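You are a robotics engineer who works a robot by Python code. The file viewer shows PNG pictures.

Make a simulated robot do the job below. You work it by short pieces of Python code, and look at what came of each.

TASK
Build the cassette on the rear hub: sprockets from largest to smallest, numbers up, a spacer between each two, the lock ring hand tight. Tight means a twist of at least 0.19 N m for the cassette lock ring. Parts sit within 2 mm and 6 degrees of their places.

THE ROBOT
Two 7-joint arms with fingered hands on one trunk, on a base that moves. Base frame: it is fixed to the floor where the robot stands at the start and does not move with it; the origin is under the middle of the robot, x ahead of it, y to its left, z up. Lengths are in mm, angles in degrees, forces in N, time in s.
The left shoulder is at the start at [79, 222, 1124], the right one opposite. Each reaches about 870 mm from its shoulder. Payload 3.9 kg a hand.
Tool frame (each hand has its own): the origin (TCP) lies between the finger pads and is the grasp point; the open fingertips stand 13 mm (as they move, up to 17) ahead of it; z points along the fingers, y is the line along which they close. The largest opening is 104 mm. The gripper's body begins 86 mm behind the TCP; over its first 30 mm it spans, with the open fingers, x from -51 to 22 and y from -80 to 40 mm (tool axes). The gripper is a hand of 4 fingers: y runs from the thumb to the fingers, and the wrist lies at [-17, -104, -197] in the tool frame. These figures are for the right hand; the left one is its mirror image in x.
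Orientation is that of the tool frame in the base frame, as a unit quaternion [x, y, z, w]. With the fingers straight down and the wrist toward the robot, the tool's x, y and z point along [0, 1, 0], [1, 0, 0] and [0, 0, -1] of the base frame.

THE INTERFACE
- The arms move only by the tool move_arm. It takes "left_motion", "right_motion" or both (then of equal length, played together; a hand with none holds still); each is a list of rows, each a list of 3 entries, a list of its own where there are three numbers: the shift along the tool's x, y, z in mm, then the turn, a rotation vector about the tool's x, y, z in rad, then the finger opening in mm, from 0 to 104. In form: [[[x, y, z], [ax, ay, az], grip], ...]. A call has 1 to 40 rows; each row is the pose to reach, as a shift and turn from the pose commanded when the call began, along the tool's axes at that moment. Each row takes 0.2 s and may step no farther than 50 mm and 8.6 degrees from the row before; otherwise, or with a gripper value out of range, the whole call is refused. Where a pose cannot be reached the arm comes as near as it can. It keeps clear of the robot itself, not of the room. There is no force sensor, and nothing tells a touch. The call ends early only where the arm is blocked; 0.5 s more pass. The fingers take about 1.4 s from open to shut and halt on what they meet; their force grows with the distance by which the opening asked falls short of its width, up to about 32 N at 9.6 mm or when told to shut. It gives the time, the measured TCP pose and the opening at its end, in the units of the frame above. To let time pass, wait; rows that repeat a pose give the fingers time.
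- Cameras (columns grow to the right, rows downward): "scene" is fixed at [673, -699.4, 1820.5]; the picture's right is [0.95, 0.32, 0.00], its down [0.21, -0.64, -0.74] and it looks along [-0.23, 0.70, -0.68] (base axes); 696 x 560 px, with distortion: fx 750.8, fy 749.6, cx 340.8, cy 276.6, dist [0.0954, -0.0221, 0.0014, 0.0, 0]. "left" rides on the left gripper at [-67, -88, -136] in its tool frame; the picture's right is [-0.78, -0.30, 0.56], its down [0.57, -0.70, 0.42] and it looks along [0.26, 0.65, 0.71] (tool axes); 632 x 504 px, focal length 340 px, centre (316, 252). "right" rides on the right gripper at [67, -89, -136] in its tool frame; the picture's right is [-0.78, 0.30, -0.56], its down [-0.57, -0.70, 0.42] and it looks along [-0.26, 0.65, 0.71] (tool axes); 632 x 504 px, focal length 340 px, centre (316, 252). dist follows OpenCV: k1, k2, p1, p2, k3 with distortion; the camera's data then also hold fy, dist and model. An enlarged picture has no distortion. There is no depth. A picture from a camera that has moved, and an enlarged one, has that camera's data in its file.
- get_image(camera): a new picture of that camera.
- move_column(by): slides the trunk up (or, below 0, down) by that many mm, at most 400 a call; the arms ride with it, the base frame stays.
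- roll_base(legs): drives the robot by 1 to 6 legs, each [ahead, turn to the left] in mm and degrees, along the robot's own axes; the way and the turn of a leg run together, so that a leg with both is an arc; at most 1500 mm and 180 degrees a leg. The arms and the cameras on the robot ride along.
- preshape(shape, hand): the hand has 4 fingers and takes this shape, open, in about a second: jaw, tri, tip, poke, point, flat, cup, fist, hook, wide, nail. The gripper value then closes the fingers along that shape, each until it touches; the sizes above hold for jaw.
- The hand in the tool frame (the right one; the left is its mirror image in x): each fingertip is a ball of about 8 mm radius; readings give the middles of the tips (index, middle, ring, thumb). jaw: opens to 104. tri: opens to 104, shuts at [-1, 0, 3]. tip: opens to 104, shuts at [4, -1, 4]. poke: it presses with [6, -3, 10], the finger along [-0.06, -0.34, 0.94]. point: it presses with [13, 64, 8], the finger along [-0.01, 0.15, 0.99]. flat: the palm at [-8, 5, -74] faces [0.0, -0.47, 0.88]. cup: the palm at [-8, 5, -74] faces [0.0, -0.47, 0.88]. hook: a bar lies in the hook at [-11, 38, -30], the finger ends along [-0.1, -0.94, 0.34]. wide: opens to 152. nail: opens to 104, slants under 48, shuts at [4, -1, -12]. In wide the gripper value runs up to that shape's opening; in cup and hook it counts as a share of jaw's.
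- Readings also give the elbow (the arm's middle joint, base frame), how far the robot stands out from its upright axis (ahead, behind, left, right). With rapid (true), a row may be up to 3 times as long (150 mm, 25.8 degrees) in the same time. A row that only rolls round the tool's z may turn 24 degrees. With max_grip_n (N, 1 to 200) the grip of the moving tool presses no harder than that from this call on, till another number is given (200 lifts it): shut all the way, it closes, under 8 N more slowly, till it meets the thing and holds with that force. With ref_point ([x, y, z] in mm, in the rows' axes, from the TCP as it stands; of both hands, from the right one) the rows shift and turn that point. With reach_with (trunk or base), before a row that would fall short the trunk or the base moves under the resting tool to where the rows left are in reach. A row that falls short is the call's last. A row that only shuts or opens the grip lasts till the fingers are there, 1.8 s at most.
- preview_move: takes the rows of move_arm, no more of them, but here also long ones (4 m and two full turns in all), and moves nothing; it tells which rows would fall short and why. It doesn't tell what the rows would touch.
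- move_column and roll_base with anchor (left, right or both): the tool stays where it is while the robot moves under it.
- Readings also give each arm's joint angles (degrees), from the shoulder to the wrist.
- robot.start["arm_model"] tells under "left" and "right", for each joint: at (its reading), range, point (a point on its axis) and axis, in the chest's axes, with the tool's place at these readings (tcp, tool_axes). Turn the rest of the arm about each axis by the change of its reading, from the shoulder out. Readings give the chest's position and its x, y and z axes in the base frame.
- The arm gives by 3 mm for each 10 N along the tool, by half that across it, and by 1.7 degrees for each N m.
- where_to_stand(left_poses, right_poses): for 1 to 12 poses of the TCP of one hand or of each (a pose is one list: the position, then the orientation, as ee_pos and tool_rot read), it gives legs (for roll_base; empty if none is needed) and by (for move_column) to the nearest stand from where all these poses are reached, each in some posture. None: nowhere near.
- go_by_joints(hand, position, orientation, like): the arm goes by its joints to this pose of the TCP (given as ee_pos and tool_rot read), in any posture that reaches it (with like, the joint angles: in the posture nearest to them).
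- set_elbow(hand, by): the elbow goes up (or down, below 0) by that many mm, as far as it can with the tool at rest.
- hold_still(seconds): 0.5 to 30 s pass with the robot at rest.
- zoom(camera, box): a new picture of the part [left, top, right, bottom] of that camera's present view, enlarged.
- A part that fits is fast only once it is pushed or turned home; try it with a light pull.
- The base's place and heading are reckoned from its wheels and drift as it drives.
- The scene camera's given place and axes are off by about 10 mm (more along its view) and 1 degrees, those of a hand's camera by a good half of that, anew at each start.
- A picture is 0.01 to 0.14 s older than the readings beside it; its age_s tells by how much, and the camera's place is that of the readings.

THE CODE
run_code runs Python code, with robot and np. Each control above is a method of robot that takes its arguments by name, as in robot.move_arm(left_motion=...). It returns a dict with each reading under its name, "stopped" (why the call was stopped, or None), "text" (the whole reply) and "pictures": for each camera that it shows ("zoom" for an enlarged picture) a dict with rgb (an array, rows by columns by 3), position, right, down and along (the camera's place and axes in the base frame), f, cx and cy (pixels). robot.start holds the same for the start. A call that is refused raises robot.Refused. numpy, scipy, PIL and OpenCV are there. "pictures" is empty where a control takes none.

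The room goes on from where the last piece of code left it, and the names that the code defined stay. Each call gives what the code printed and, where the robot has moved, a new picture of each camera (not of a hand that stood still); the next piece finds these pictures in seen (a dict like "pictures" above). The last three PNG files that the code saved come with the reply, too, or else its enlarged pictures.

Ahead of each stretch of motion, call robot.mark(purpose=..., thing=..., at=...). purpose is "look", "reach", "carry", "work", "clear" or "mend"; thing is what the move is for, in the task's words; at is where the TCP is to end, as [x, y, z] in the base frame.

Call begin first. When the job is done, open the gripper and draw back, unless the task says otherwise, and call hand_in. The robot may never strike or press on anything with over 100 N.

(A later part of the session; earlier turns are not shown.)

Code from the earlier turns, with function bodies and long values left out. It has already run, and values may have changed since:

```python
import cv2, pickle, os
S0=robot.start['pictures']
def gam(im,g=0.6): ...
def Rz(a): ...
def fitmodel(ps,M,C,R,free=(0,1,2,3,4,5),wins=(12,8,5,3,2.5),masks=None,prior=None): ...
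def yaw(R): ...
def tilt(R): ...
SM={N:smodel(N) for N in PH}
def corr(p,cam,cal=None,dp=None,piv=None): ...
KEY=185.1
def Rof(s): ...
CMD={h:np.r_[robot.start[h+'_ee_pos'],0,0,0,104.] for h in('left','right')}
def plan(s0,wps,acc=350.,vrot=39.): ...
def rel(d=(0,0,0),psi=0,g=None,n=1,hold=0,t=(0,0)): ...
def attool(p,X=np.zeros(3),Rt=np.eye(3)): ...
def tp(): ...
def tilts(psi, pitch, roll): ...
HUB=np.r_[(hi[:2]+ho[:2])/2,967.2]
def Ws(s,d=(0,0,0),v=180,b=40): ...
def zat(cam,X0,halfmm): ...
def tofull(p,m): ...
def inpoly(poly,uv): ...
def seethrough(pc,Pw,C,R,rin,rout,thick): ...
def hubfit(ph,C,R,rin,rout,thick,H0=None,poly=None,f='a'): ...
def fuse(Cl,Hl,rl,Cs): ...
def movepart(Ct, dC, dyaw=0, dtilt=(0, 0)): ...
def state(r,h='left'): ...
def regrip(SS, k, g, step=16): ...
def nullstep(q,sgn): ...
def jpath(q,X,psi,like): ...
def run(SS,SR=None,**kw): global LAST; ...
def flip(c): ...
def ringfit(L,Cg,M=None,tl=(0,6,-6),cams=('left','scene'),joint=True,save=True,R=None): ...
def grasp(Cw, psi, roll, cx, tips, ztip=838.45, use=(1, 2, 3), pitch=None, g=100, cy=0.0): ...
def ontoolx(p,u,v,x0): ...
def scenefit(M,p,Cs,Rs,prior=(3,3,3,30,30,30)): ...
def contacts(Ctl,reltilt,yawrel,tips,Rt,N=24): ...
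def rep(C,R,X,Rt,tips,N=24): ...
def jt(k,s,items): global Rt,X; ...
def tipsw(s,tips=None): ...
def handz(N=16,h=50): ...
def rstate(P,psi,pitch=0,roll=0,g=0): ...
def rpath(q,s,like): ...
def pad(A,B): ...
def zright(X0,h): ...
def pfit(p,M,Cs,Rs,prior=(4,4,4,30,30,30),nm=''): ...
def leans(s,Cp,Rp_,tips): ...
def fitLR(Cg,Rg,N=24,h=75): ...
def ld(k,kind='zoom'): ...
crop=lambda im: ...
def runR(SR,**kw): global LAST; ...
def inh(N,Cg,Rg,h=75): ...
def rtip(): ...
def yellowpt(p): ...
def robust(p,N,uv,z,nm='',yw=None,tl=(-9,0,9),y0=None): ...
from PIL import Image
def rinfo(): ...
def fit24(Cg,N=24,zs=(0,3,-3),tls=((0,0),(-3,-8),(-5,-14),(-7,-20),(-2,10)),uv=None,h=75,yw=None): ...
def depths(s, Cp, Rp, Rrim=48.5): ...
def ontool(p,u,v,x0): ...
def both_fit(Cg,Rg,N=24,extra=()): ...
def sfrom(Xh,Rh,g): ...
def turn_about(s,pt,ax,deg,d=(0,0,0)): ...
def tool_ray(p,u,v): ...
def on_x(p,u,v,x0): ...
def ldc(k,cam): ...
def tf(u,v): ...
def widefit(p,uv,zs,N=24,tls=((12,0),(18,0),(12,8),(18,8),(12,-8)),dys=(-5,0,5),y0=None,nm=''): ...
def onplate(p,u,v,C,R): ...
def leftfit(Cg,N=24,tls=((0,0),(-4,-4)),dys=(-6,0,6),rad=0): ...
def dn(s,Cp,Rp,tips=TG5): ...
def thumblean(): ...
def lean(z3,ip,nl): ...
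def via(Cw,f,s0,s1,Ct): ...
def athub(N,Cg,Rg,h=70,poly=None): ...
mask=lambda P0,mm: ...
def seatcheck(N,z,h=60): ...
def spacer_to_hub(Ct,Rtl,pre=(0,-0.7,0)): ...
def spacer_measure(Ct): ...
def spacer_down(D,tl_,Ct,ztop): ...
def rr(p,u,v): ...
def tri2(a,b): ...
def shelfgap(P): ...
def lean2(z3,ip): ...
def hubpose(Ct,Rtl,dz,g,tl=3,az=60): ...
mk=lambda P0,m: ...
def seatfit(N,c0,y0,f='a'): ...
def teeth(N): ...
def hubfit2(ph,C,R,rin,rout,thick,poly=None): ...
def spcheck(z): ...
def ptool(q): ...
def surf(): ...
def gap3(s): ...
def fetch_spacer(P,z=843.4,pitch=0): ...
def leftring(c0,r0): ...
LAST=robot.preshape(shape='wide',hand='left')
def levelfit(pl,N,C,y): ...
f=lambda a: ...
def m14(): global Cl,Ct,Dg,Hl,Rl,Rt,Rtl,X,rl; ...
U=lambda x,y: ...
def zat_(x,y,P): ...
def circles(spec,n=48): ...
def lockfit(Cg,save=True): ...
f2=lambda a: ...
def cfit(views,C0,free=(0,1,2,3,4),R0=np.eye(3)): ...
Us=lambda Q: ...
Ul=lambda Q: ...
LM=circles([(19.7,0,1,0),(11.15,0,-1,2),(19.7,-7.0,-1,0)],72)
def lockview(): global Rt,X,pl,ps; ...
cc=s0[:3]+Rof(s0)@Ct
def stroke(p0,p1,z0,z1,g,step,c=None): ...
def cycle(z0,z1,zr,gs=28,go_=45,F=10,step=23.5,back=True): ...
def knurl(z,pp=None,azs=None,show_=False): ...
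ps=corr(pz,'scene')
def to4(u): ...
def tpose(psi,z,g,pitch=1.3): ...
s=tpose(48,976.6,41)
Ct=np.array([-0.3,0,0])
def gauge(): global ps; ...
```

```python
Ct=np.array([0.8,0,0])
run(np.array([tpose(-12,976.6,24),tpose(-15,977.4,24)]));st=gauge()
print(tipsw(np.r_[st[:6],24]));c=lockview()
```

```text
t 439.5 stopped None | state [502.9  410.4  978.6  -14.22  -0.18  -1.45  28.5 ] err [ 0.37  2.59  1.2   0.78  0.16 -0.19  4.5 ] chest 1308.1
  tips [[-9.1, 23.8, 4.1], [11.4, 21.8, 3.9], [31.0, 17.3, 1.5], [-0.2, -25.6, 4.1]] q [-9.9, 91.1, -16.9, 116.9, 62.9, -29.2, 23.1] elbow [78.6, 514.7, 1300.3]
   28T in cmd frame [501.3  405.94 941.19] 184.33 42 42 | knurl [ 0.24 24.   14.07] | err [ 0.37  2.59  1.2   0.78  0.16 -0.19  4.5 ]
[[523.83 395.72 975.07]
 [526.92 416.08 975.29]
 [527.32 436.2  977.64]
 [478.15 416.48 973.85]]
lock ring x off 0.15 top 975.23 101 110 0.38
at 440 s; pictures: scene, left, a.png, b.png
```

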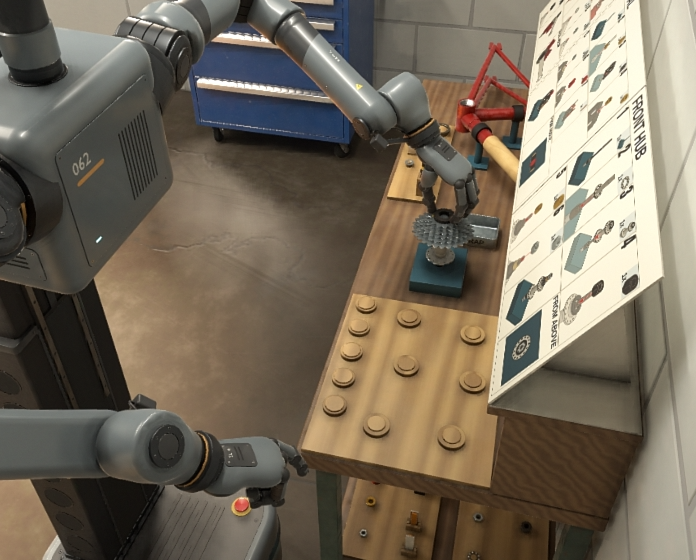

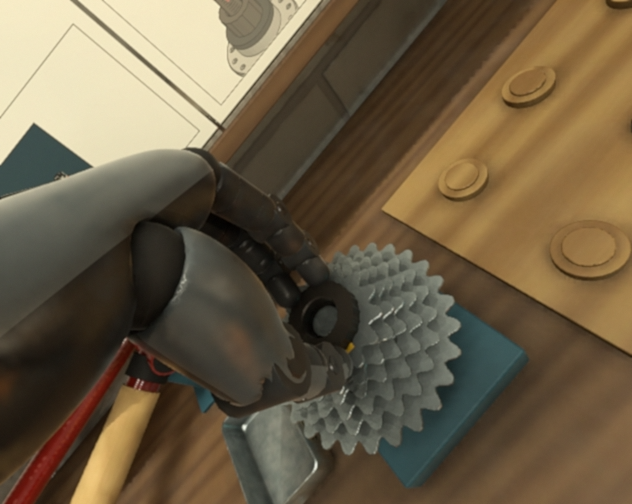

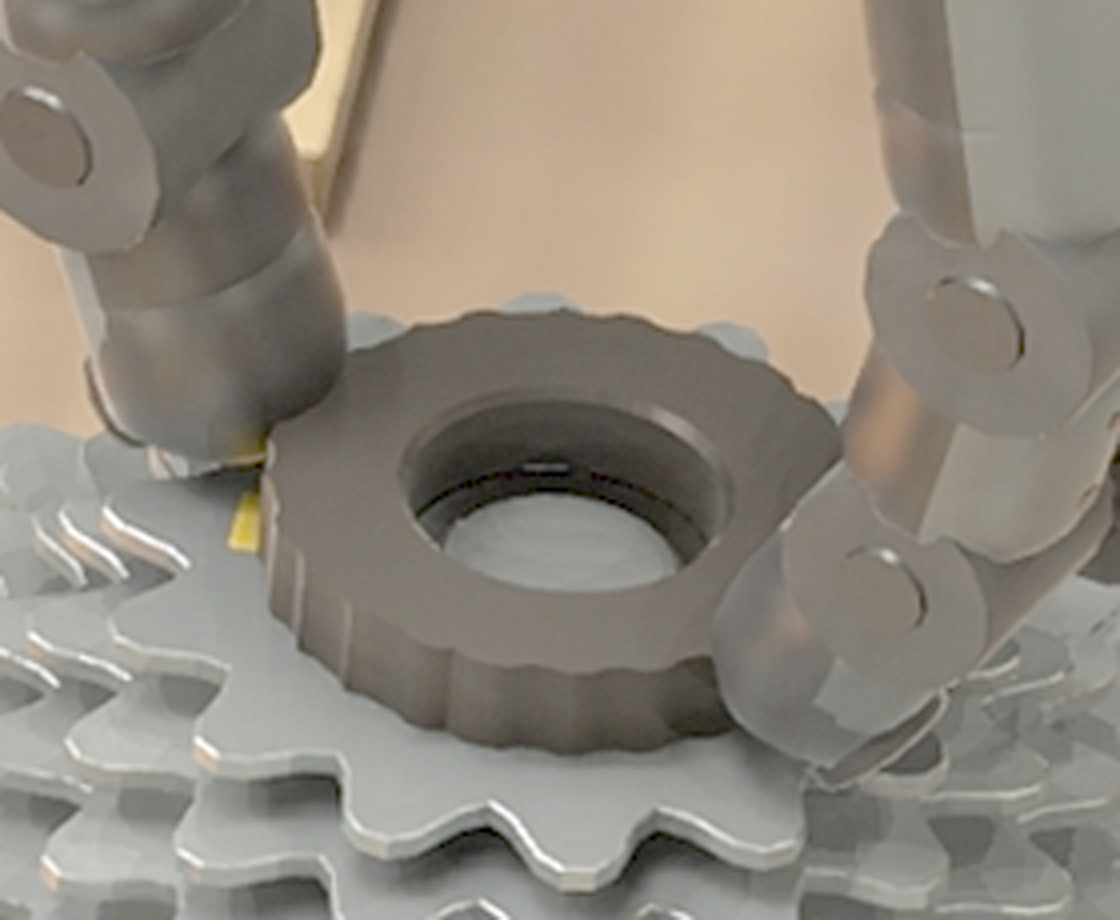

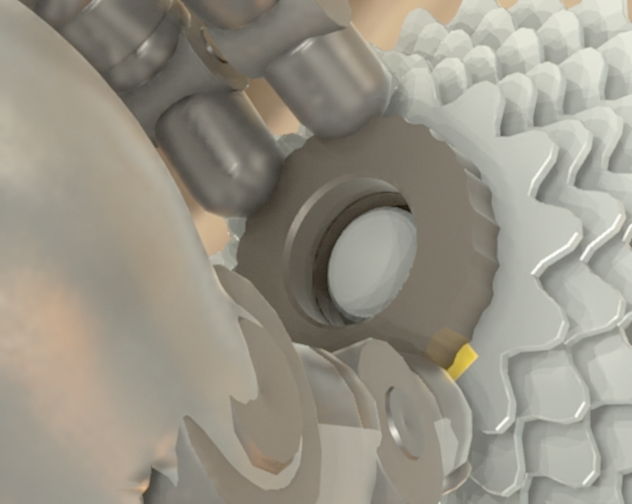

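```python
robot.mark(purpose='clear',thing='lock ring',at=CMD['left'][:3].tolist())
run(rel(g=48,n=1));st=gauge();c=lockview()
```

```text
t 440.7 stopped None | state [503.   406.4  977.7  -14.95  -0.26  -1.36  47.  ] err [ 0.47 -1.41  0.3   0.05  0.08 -0.1  -1.  ] chest 1306.4
  tips [[-10.6, 31.5, 4.7], [11.0, 32.0, 3.9], [31.9, 32.3, 0.5], [0.1, -32.4, 2.8]] q [-9.6, 91.2, -17.2, 117.0, 63.5, -29.0, 22.4] elbow [79.7, 512.3, 1301.3]
   28T in cmd frame [501.24 408.73 941.7 ] 184.88 39 39 | knurl [ 0.25 24.   13.78] | err [ 0.47 -1.41  0.3   0.05  0.08 -0.1  -1.  ]
lock ring x off 0.24 top 975.20 108 135 0.53
at 441 s; pictures: scene, left, a.png, b.png
```

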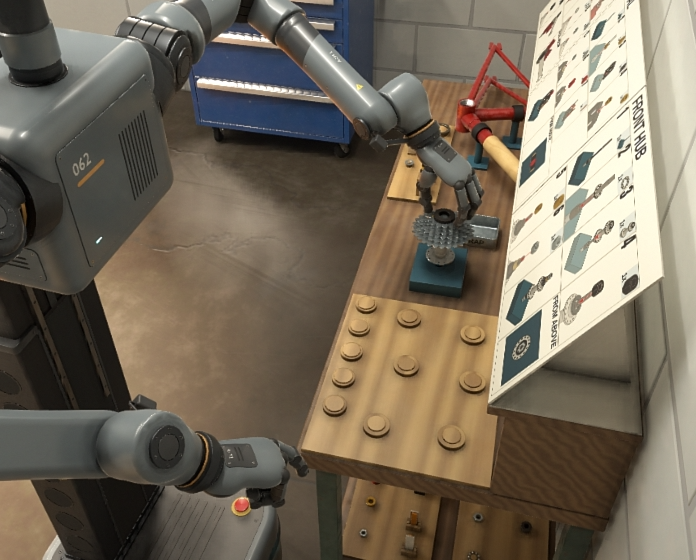

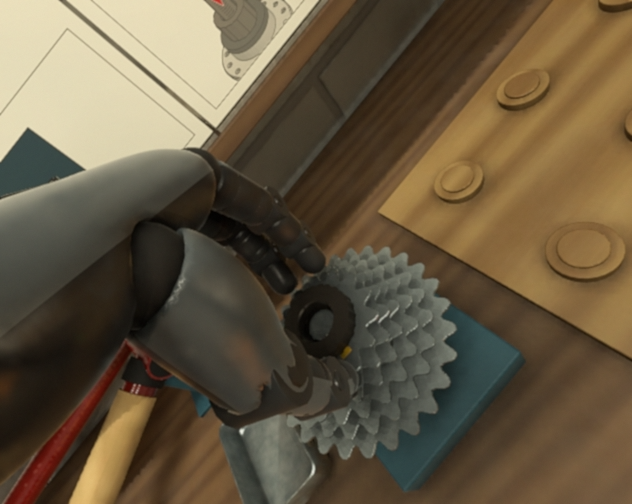

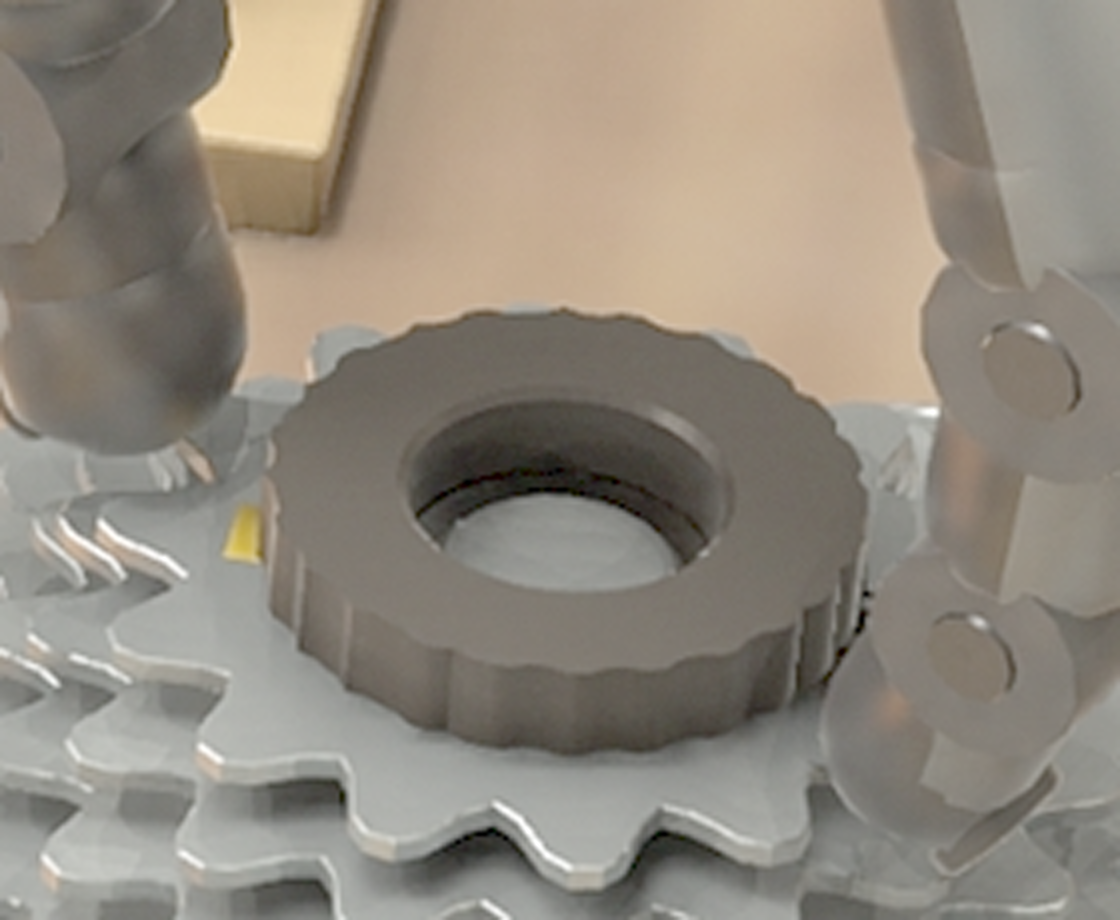

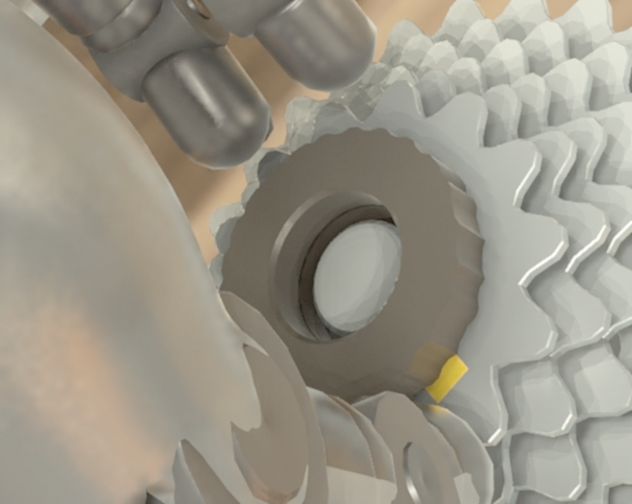

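```python
s0=CMD['left'].copy();sa=s0.copy();sa[2]+=34
se=np.r_[385,370,1030,-5,0,0,48]
SS=plan(s0,[Ws(sa,v=110,b=18),Ws(se,v=170)]);SS=regrip(SS,2,100);print(min(gap3(s) for s in SS))
robot.mark(purpose='clear',thing='cassette',at=se[:3].tolist())
run(SS)
pz=zat('scene',HUB+[0,0,-12],62);ps=corr(pz,'scene');im=gam(pz['rgb'],0.7)
Image.fromarray(cv2.resize(im[120:440,110:590],None,fx=2.6,fy=2.6,interpolation=cv2.INTER_CUBIC)).save('a.png')
for N,z in((28,942.3),(24,947.4),(21,952.5),(18,957.5),(16,962.4),(14,967.45)):
    best=None
    for dy in(-2,0,2):
        c,r_,i=fitmodel([ps],SM[N],np.r_[HUB[:2],z],Rz(KEY+dy),free=(2,3,4,5),wins=(5,3,2.5),masks=[lambda P0,m:(np.hypot(P0[:,0],P0[:,1])>24)&((P0@Rz(KEY).T)[:,1]<12)],prior=(3,3,3,5,5,5))
        if best is None or i['inl']>best[2]['inl']: best=(c,r_,i)
    c,r_,i=best;print(N,'top',round(c[2],2),'yaw',round(yaw(r_),1),'tilt',tilt(r_),i['inl'],i['n'])
c,r_,i=fitmodel([ps],LM,np.r_[HUB[:2],975.2],np.eye(3),free=(0,2,3,4),wins=(5,3,2.5));print('ring',c,tilt(r_),i['inl'],i['n'])
ps=corr(zat('scene',HUB+[0,0,10],20),'scene');print(knurl(975.23))
Image.fromarray(np.hstack([S0['scene']['rgb'],robot.get_image(camera='scene')['pictures']['scene']['rgb']])).save('b.png')
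```

```text
41
t 442.9 stopped None | state [ 385.5   368.3  1031.     -5.03    0.15   -0.17  101.3 ] err [ 0.5  -1.7   1.   -0.03  0.15 -0.17  1.3 ] chest 1307.2
  tips [[-12.2, 54.3, 3.8], [10.4, 58.0, 4.4], [35.4, 57.9, 0.6], [-0.7, -58.5, 1.8]] q [-53.3, 72.4, 25.3, 143.7, 46.5, -46.8, 34.2] elbow [-54.9, 486.2, 1278.9]
28 top 942.23 yaw 184.6 tilt [-0.11  0.07] 48 48
24 top 947.4 yaw 183.9 tilt [-0.14  0.2 ] 40 42
21 top 952.5 yaw 184.0 tilt [-0.09  0.21] 40 40
18 top 957.2 yaw 185.1 tilt [0.15 0.39] 35 36
16 top 962.28 yaw 183.5 tilt [-0.13  0.19] 31 34
14 top 967.33 yaw 183.3 tilt [-0.09  0.21] 30 30
ring [502.07 408.88 975.1 ] [ 0.03 -0.01] 132 132
[ 0.25 24.   13.71]
at 443 s; pictures: scene, left, a.png, b.png
```

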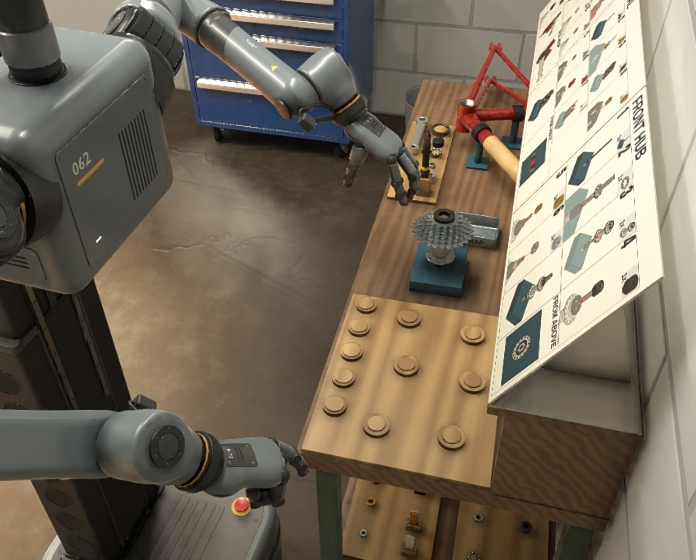

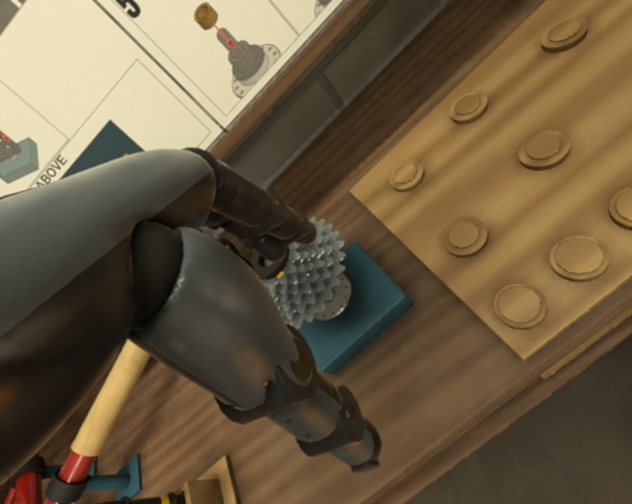

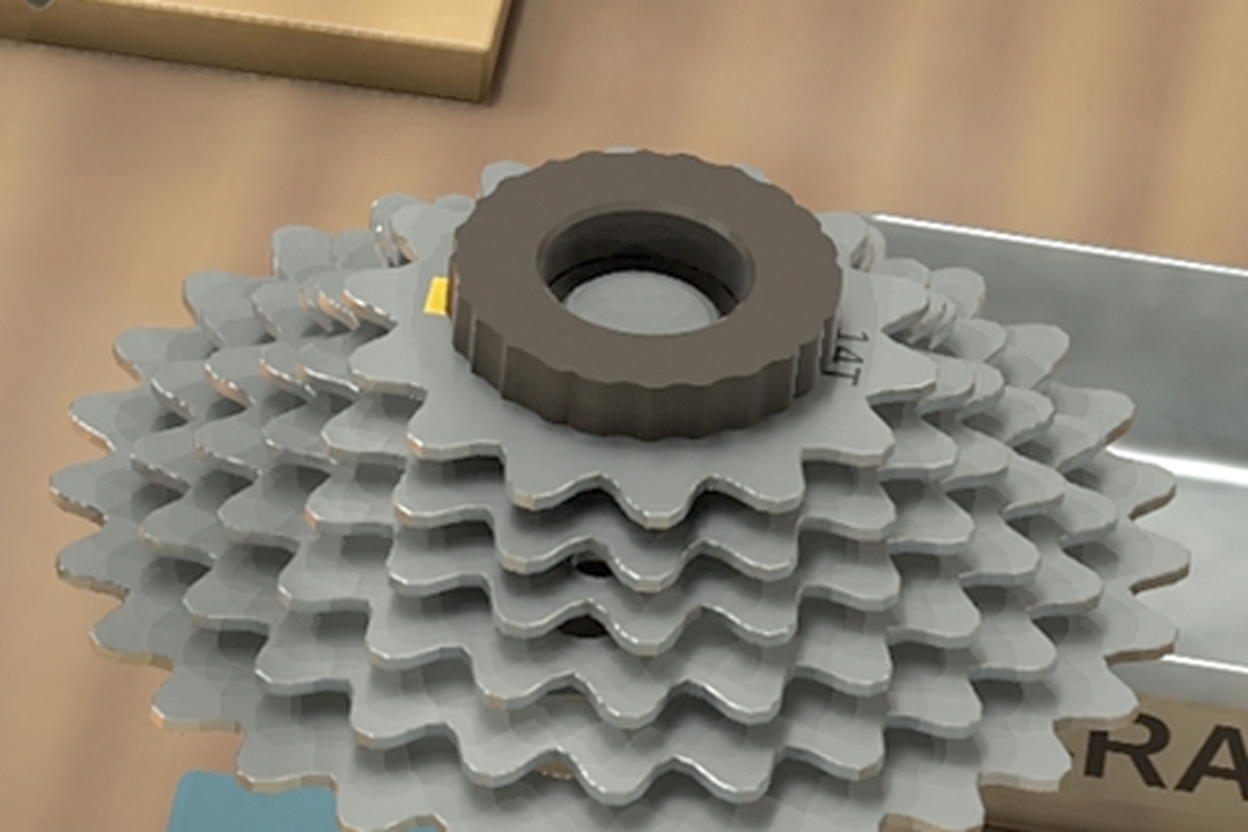

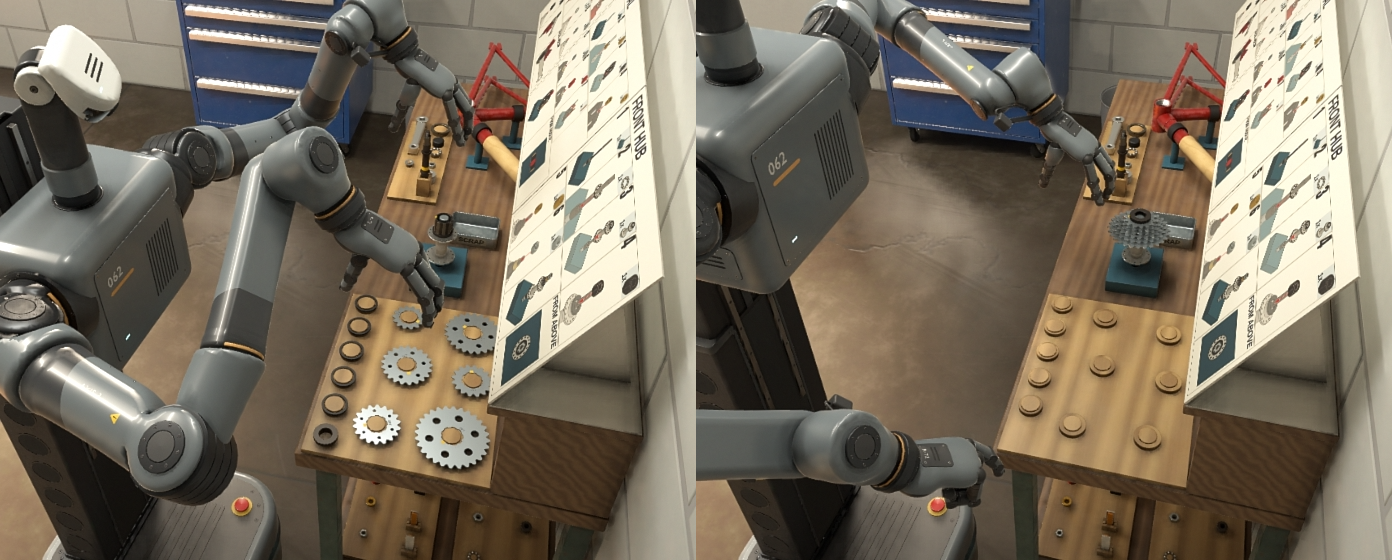

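Request:
hand_in()

```text
Handed in.
```

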